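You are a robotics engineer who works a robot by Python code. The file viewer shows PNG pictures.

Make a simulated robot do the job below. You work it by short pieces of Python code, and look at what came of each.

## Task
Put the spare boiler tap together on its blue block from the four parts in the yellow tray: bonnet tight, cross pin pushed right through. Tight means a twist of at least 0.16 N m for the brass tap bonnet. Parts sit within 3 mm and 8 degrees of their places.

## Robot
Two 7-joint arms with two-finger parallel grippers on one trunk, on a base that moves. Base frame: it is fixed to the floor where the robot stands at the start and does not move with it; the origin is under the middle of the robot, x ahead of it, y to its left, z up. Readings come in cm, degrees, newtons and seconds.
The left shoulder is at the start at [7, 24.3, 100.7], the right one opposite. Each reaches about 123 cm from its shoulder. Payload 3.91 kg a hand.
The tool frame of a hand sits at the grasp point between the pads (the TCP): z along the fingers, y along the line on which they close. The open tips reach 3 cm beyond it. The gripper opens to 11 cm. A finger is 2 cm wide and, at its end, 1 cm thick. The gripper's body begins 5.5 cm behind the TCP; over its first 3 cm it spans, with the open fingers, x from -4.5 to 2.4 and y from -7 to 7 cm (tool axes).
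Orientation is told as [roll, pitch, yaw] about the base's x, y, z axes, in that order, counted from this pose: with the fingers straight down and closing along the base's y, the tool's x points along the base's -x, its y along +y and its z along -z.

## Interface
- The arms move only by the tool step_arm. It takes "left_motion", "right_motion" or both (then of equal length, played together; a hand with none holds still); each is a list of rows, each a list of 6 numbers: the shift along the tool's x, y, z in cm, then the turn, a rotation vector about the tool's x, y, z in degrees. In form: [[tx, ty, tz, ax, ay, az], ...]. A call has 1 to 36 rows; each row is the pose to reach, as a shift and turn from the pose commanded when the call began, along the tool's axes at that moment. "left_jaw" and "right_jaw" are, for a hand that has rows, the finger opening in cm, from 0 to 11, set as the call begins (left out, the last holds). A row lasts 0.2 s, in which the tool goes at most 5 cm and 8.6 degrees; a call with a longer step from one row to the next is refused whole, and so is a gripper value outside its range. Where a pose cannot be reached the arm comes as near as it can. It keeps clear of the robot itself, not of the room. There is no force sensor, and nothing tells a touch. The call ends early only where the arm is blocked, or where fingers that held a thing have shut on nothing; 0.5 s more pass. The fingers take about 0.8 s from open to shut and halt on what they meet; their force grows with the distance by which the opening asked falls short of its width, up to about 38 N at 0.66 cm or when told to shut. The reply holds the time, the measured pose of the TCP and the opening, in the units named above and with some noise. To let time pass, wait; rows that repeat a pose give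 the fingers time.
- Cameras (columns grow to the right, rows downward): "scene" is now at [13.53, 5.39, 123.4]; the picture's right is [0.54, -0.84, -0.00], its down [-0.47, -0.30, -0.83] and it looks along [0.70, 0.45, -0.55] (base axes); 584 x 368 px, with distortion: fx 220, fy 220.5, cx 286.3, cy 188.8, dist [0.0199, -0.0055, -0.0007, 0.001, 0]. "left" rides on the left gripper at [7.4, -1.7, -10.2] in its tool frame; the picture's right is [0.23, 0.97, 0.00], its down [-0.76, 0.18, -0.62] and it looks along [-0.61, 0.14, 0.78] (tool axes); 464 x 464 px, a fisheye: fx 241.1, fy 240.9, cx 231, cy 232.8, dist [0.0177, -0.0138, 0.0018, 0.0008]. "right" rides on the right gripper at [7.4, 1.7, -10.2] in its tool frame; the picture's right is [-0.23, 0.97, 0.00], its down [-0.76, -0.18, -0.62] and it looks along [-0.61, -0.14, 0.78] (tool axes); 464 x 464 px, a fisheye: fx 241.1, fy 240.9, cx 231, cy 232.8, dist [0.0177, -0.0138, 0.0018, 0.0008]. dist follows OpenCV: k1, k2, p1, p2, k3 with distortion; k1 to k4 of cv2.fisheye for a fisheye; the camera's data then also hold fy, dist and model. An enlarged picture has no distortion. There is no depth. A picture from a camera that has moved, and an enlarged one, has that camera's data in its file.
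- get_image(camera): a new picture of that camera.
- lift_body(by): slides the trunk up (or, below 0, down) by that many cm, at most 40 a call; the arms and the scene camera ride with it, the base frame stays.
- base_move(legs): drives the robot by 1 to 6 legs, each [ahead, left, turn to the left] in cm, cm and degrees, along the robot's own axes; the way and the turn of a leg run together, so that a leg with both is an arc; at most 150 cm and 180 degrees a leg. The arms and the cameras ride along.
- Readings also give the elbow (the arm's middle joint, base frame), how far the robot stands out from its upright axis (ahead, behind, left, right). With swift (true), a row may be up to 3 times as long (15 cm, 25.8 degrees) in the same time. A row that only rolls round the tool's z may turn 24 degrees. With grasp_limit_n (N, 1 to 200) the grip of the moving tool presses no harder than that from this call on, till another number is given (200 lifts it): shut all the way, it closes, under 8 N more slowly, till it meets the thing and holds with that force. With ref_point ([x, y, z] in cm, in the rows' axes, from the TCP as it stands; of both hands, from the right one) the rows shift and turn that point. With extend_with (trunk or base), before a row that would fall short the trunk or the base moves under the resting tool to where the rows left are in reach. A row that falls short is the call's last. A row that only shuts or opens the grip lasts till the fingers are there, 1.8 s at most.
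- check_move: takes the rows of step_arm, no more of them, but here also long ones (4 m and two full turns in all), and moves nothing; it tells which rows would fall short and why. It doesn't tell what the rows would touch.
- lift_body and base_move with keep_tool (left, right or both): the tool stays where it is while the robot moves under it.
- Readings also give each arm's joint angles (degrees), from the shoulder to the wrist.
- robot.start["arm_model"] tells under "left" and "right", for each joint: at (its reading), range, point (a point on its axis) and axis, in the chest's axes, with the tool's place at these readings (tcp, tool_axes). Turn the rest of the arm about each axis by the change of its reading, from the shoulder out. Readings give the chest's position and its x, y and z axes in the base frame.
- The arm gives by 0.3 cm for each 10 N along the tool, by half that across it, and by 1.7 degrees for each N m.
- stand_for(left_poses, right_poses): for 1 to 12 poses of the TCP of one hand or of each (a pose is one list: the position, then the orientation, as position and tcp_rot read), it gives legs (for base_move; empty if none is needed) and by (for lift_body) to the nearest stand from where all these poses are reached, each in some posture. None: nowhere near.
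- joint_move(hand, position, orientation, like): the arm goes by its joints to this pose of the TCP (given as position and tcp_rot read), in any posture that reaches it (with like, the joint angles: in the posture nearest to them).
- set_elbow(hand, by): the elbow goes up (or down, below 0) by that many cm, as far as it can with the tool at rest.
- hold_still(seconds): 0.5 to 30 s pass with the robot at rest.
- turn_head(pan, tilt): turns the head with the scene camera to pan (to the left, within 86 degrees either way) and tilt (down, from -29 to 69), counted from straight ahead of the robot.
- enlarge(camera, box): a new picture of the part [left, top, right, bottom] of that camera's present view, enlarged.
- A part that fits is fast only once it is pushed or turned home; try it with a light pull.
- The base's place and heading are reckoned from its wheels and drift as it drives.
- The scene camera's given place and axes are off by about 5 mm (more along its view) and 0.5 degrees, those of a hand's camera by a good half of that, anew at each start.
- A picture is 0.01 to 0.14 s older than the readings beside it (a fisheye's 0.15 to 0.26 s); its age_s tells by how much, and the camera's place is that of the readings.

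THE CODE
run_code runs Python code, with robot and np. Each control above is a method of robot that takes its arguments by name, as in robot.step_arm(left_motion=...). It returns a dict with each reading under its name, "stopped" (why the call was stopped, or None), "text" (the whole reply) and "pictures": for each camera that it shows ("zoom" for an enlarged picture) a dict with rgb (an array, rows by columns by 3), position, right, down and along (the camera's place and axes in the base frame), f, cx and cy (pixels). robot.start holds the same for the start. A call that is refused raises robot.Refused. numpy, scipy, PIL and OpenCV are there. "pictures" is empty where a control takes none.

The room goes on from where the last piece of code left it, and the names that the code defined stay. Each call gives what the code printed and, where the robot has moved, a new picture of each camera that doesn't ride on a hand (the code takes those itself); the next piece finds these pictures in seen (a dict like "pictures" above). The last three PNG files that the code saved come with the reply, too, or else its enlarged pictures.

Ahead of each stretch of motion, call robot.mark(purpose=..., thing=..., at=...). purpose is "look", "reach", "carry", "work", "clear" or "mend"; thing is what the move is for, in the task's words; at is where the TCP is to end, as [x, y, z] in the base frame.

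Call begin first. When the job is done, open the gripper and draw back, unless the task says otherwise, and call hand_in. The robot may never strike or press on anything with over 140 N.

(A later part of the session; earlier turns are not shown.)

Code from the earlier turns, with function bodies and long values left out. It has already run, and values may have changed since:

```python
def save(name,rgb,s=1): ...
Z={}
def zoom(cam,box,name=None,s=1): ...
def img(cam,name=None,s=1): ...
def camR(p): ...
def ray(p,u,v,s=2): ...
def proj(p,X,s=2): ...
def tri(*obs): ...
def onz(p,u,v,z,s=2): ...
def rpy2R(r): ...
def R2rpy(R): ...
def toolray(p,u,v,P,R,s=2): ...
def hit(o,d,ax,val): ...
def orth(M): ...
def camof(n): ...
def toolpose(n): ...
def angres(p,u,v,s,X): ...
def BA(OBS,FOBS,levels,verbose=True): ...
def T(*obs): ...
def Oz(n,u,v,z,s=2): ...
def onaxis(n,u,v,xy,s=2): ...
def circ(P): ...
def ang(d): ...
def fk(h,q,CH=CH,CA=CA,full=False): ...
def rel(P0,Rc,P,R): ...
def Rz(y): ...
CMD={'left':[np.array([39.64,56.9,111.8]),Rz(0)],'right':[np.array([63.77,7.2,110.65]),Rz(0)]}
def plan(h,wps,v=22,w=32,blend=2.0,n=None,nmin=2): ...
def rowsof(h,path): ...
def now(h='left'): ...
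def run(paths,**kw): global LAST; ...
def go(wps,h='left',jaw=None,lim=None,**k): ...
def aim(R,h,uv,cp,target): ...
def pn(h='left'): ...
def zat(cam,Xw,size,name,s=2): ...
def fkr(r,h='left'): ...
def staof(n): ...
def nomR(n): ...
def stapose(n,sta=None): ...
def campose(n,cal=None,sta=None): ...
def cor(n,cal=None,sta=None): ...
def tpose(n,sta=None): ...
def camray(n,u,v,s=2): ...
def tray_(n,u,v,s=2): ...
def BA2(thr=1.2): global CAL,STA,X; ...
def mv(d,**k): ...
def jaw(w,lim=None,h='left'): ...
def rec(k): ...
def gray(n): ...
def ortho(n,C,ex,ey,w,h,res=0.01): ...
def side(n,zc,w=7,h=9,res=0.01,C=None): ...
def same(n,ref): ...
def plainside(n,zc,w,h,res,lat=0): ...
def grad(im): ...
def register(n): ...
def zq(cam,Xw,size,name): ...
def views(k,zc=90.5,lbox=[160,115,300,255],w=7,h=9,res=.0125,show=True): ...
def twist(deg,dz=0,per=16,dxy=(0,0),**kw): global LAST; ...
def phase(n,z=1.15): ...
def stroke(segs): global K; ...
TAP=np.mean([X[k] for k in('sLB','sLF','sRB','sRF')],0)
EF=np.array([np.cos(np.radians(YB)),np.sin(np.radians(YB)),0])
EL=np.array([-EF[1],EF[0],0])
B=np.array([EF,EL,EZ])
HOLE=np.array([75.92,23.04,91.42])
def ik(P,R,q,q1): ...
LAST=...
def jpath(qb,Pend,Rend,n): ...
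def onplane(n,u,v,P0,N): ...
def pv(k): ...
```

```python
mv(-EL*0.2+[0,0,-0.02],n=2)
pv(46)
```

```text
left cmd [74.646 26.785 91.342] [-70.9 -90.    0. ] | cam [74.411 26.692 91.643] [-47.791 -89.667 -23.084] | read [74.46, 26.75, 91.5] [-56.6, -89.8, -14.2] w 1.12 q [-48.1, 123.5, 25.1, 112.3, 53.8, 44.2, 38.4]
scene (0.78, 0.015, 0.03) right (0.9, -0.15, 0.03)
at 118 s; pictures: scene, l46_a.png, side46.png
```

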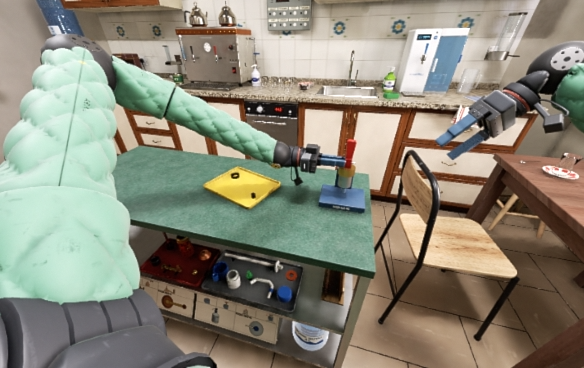

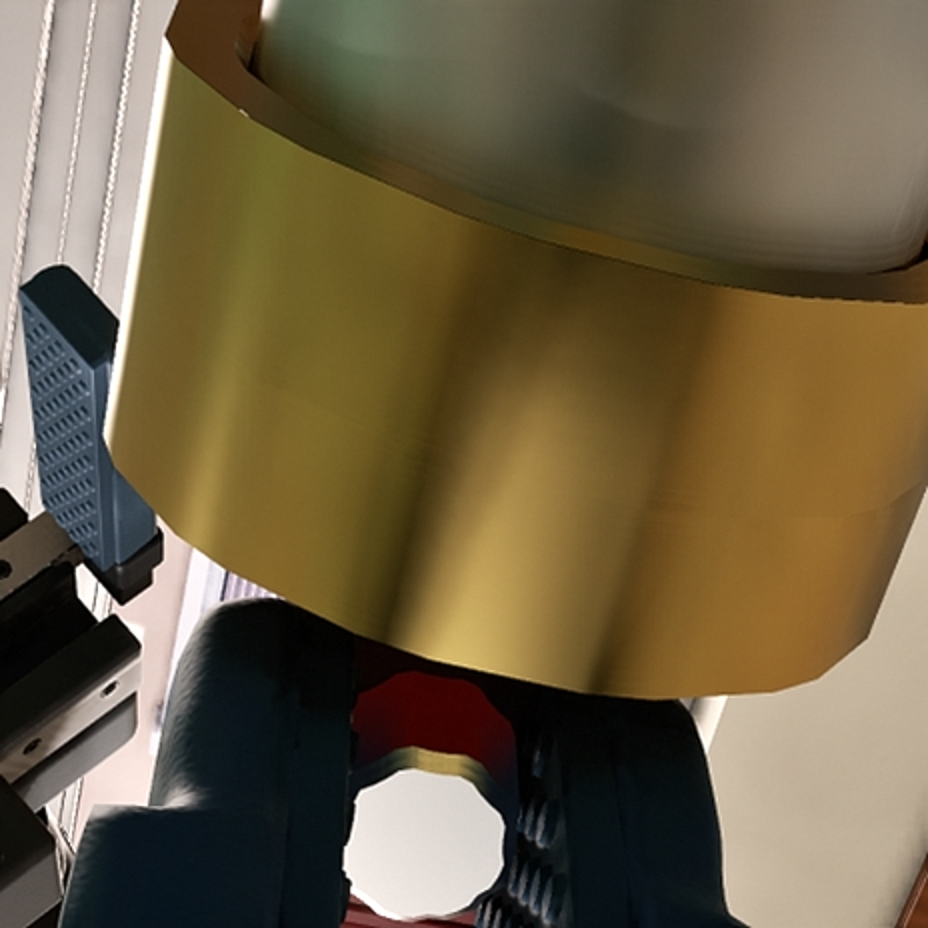

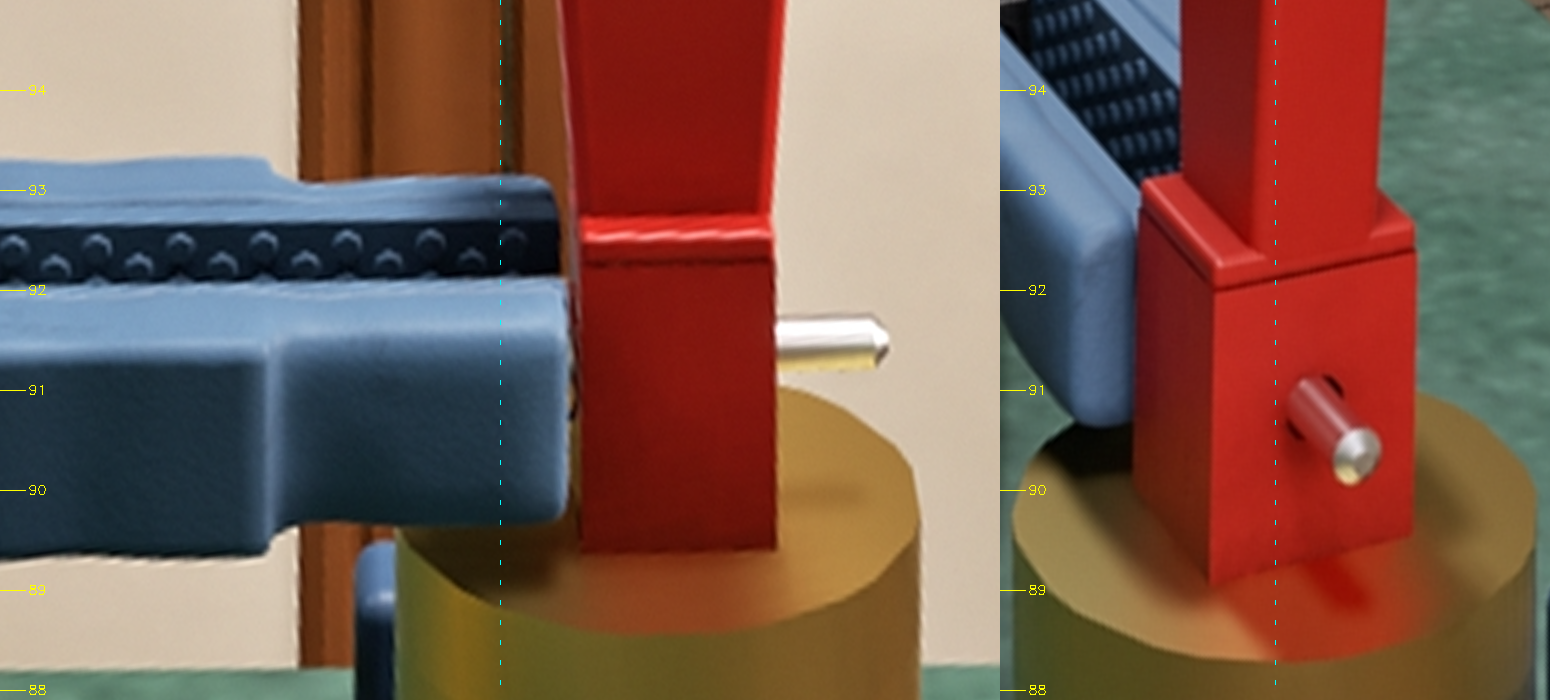

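```python
robot.mark(purpose='clear',thing='cross pin',at=[float(x) for x in HOLE+EL*16+[0,0,5]])
jaw(4.5)
c=CMD['left'][0]
pl=plan('left',[(c+EL*4.5,None),(c+EL*12+[0,0,5],None)],v=10,blend=1.0)
ck=robot.check_move(left_motion=rowsof('left',pl))['text'];print(ck)
if ck.startswith('every'): run({'left':pl})
pv(47)
zat('scene',TAP+[0,0,-1],110,'s47_all')
```

```text
left cmd [74.646 26.785 91.342] [-70.9 -90.    0. ] | cam [74.429 26.551 91.776] [-48.015 -89.62  -22.846] | read [74.43, 26.49, 91.54] [-68.1, -89.7, -2.7] w 4.45 q [-48.2, 123.5, 25.2, 112.4, 53.9, 44.1, 38.3]
every row is in reach
left cmd [70.719 38.125 96.342] [-70.9 -90.    0. ] | cam [70.474 37.996 96.64 ] [-56.037 -89.598 -14.949] | read [70.62, 38.04, 96.48] [-68.1, -89.7, -2.7] w 4.45 q [-29.5, 116.5, 9.1, 111.5, 41.3, 50.9, 51.7]
scene (0.82, 0.015, 0.045) right (0.92, -0.135, 0.075)
at 121 s; pictures: scene, l47_a.png, side47.png, s47_all.png
```

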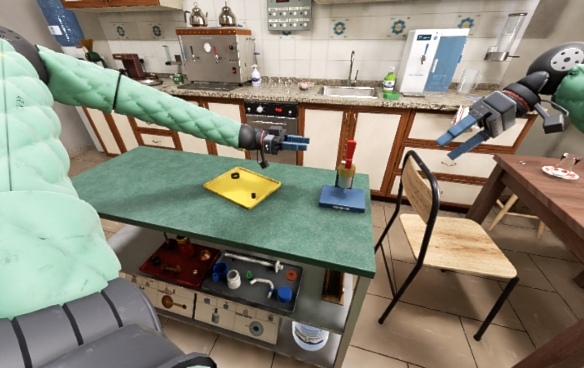

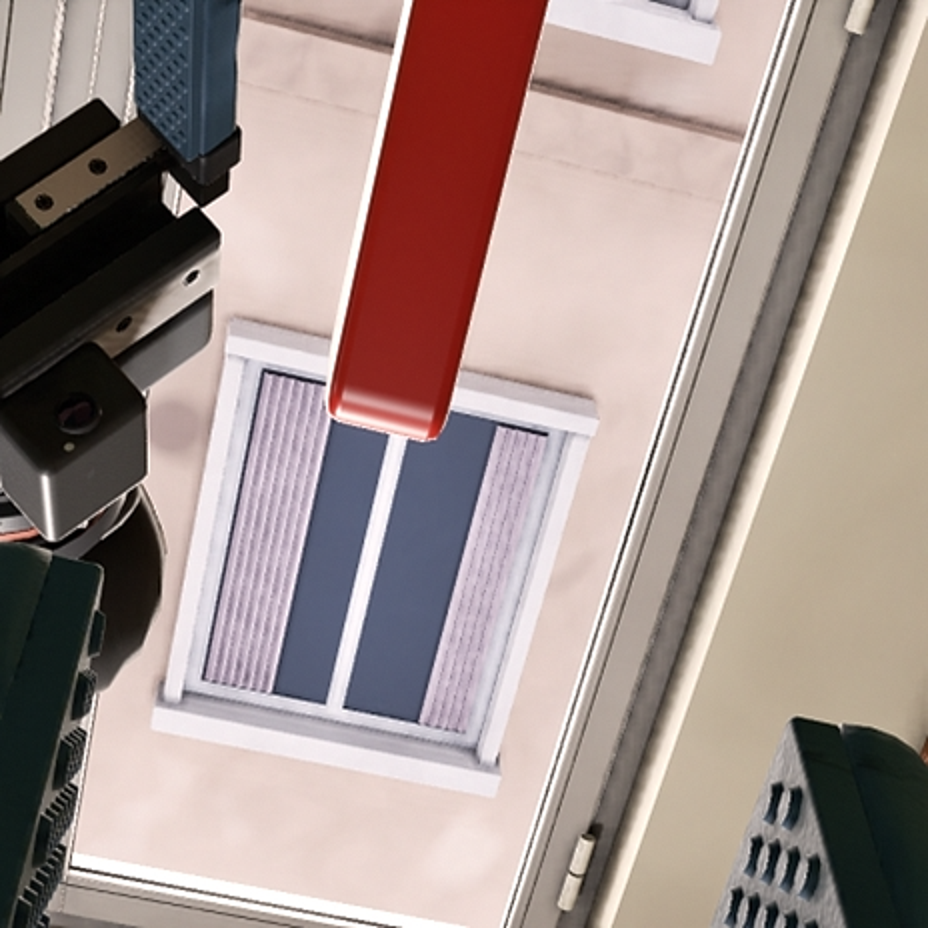

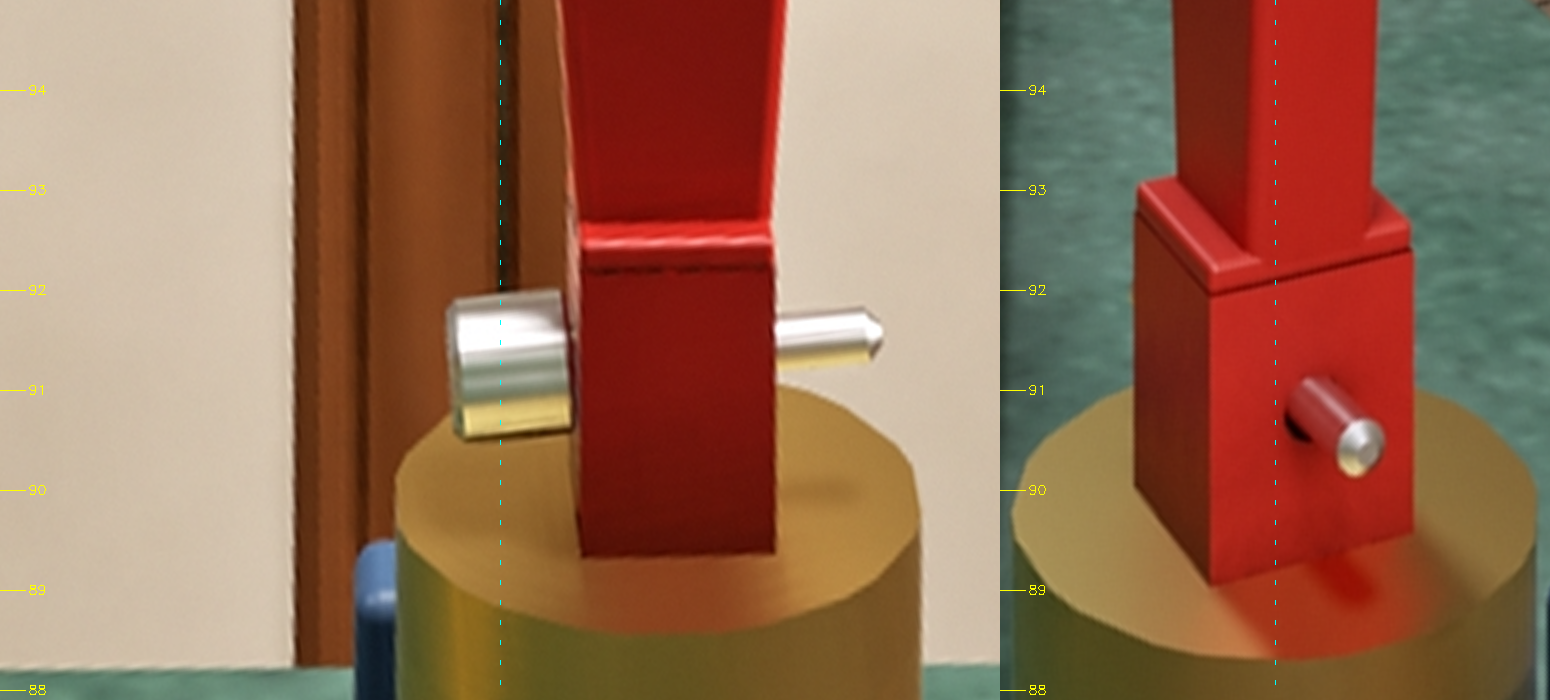

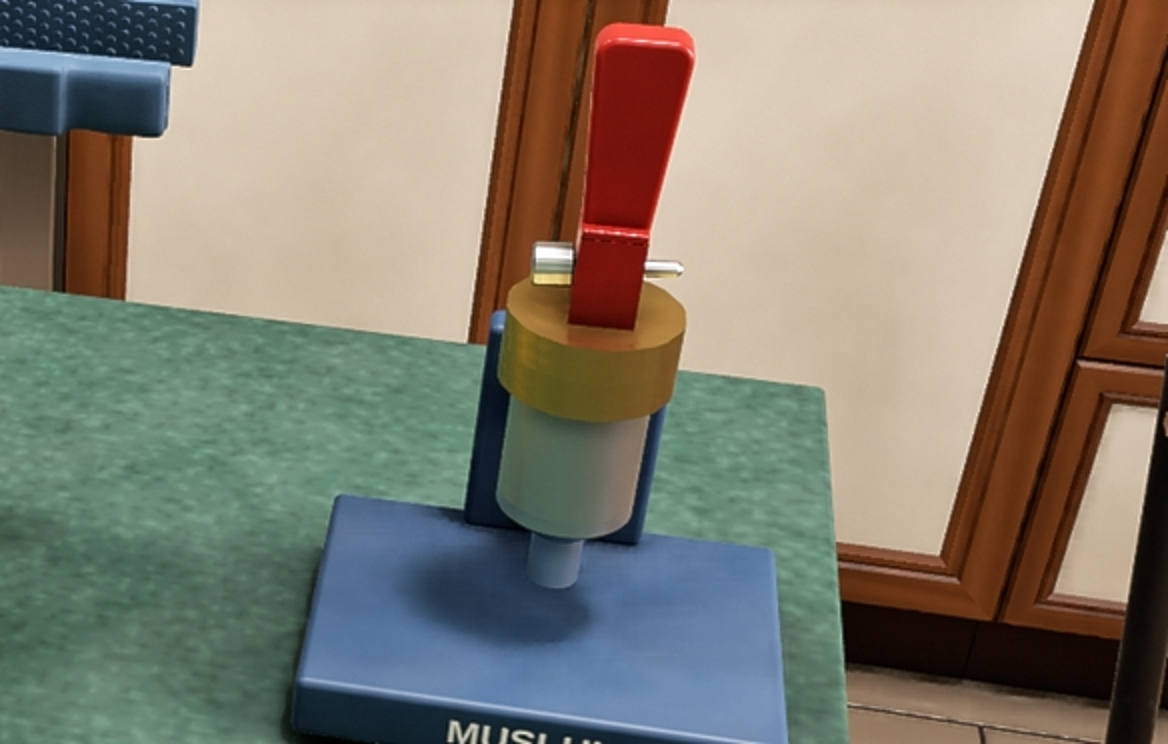

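```python
LAST=robot.hold_still(seconds=3)
views(48,zc=91.4,show=False)
save('cmp.png',np.hstack([side('s47_a',91,6,5,.008),side('s48_a',91,6,5,.008)]))
save('cmp2.png',np.hstack([ortho(n,[TAP[0],TAP[1],89.9],[1,0,0],[0,-1,0],6,6,.008) for n in('r27_a','r48_a')]))
img('scene','s48',2)
```

```text
scene (0.82, 0.015, 0.03) right (0.92, -0.15, 0.045)
at 124 s; pictures: scene, cmp.png, cmp2.png, s48.png
```

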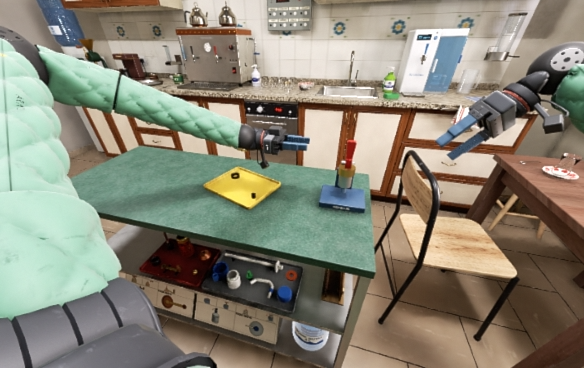

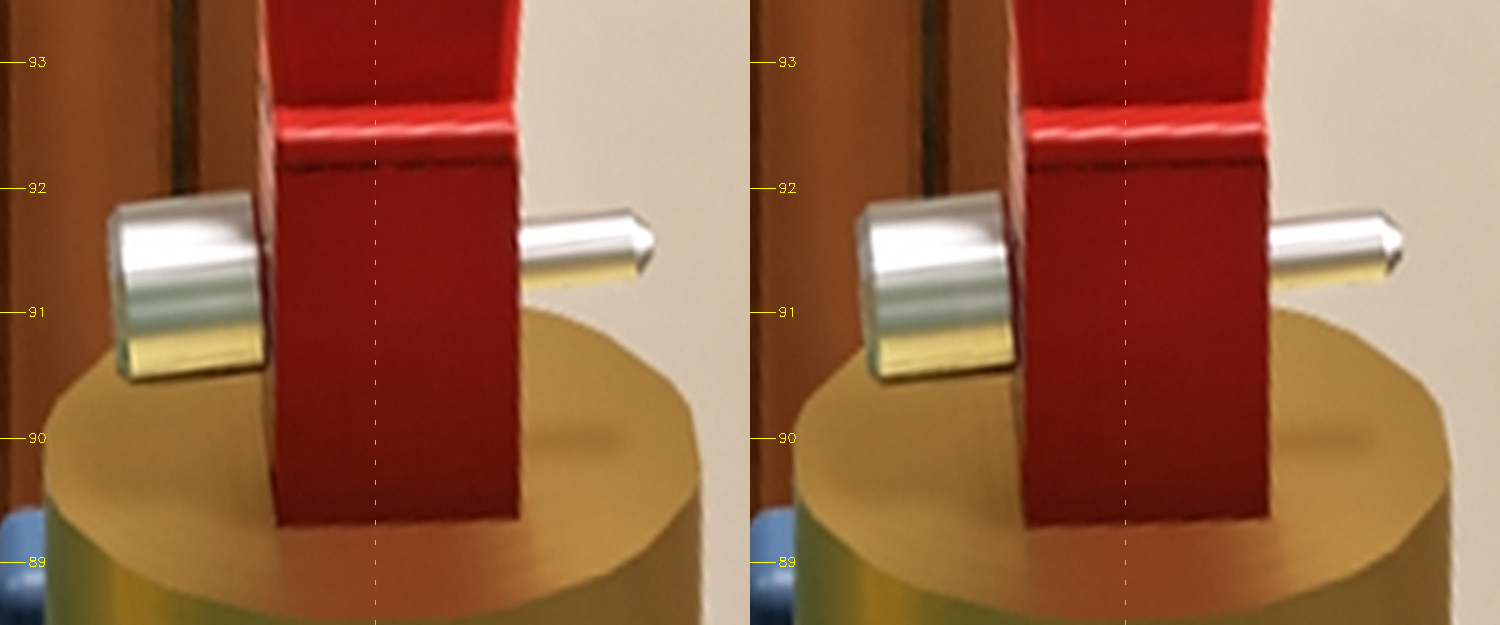

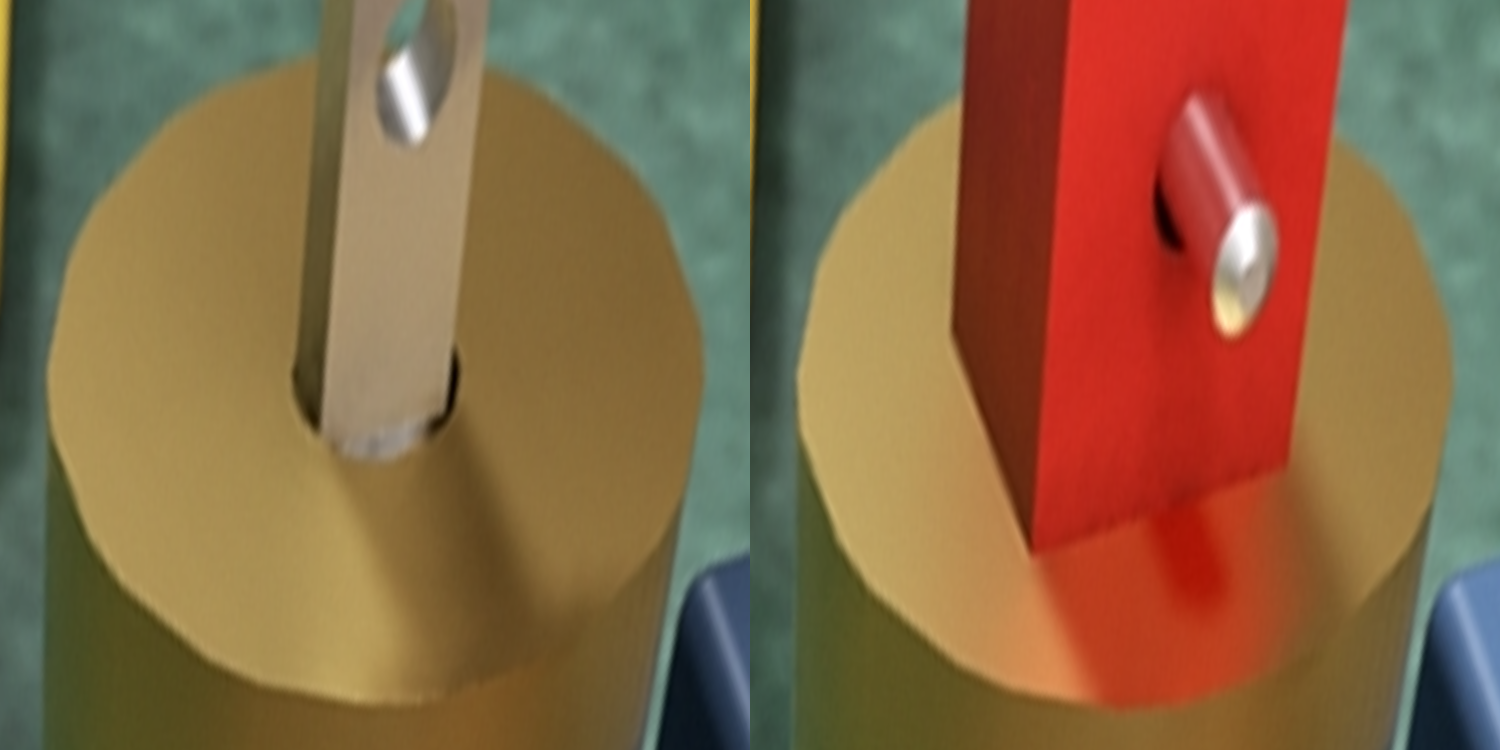

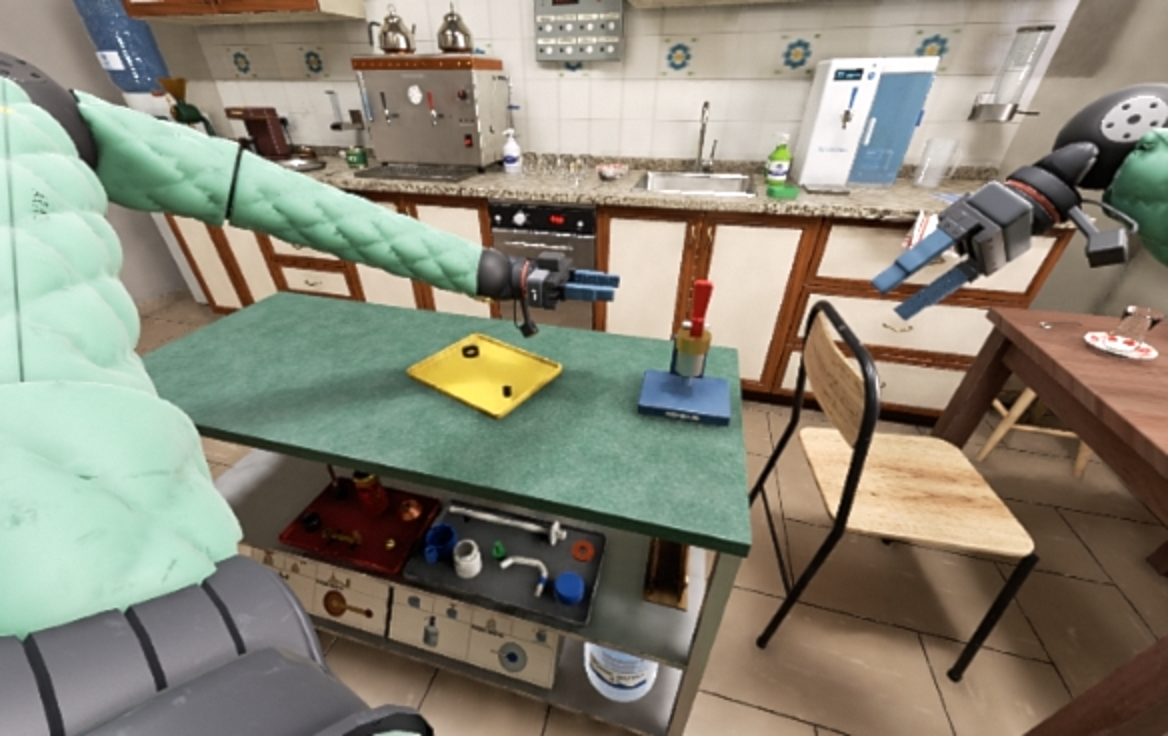

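Request:
hand_in()

```text
Handed in.
```

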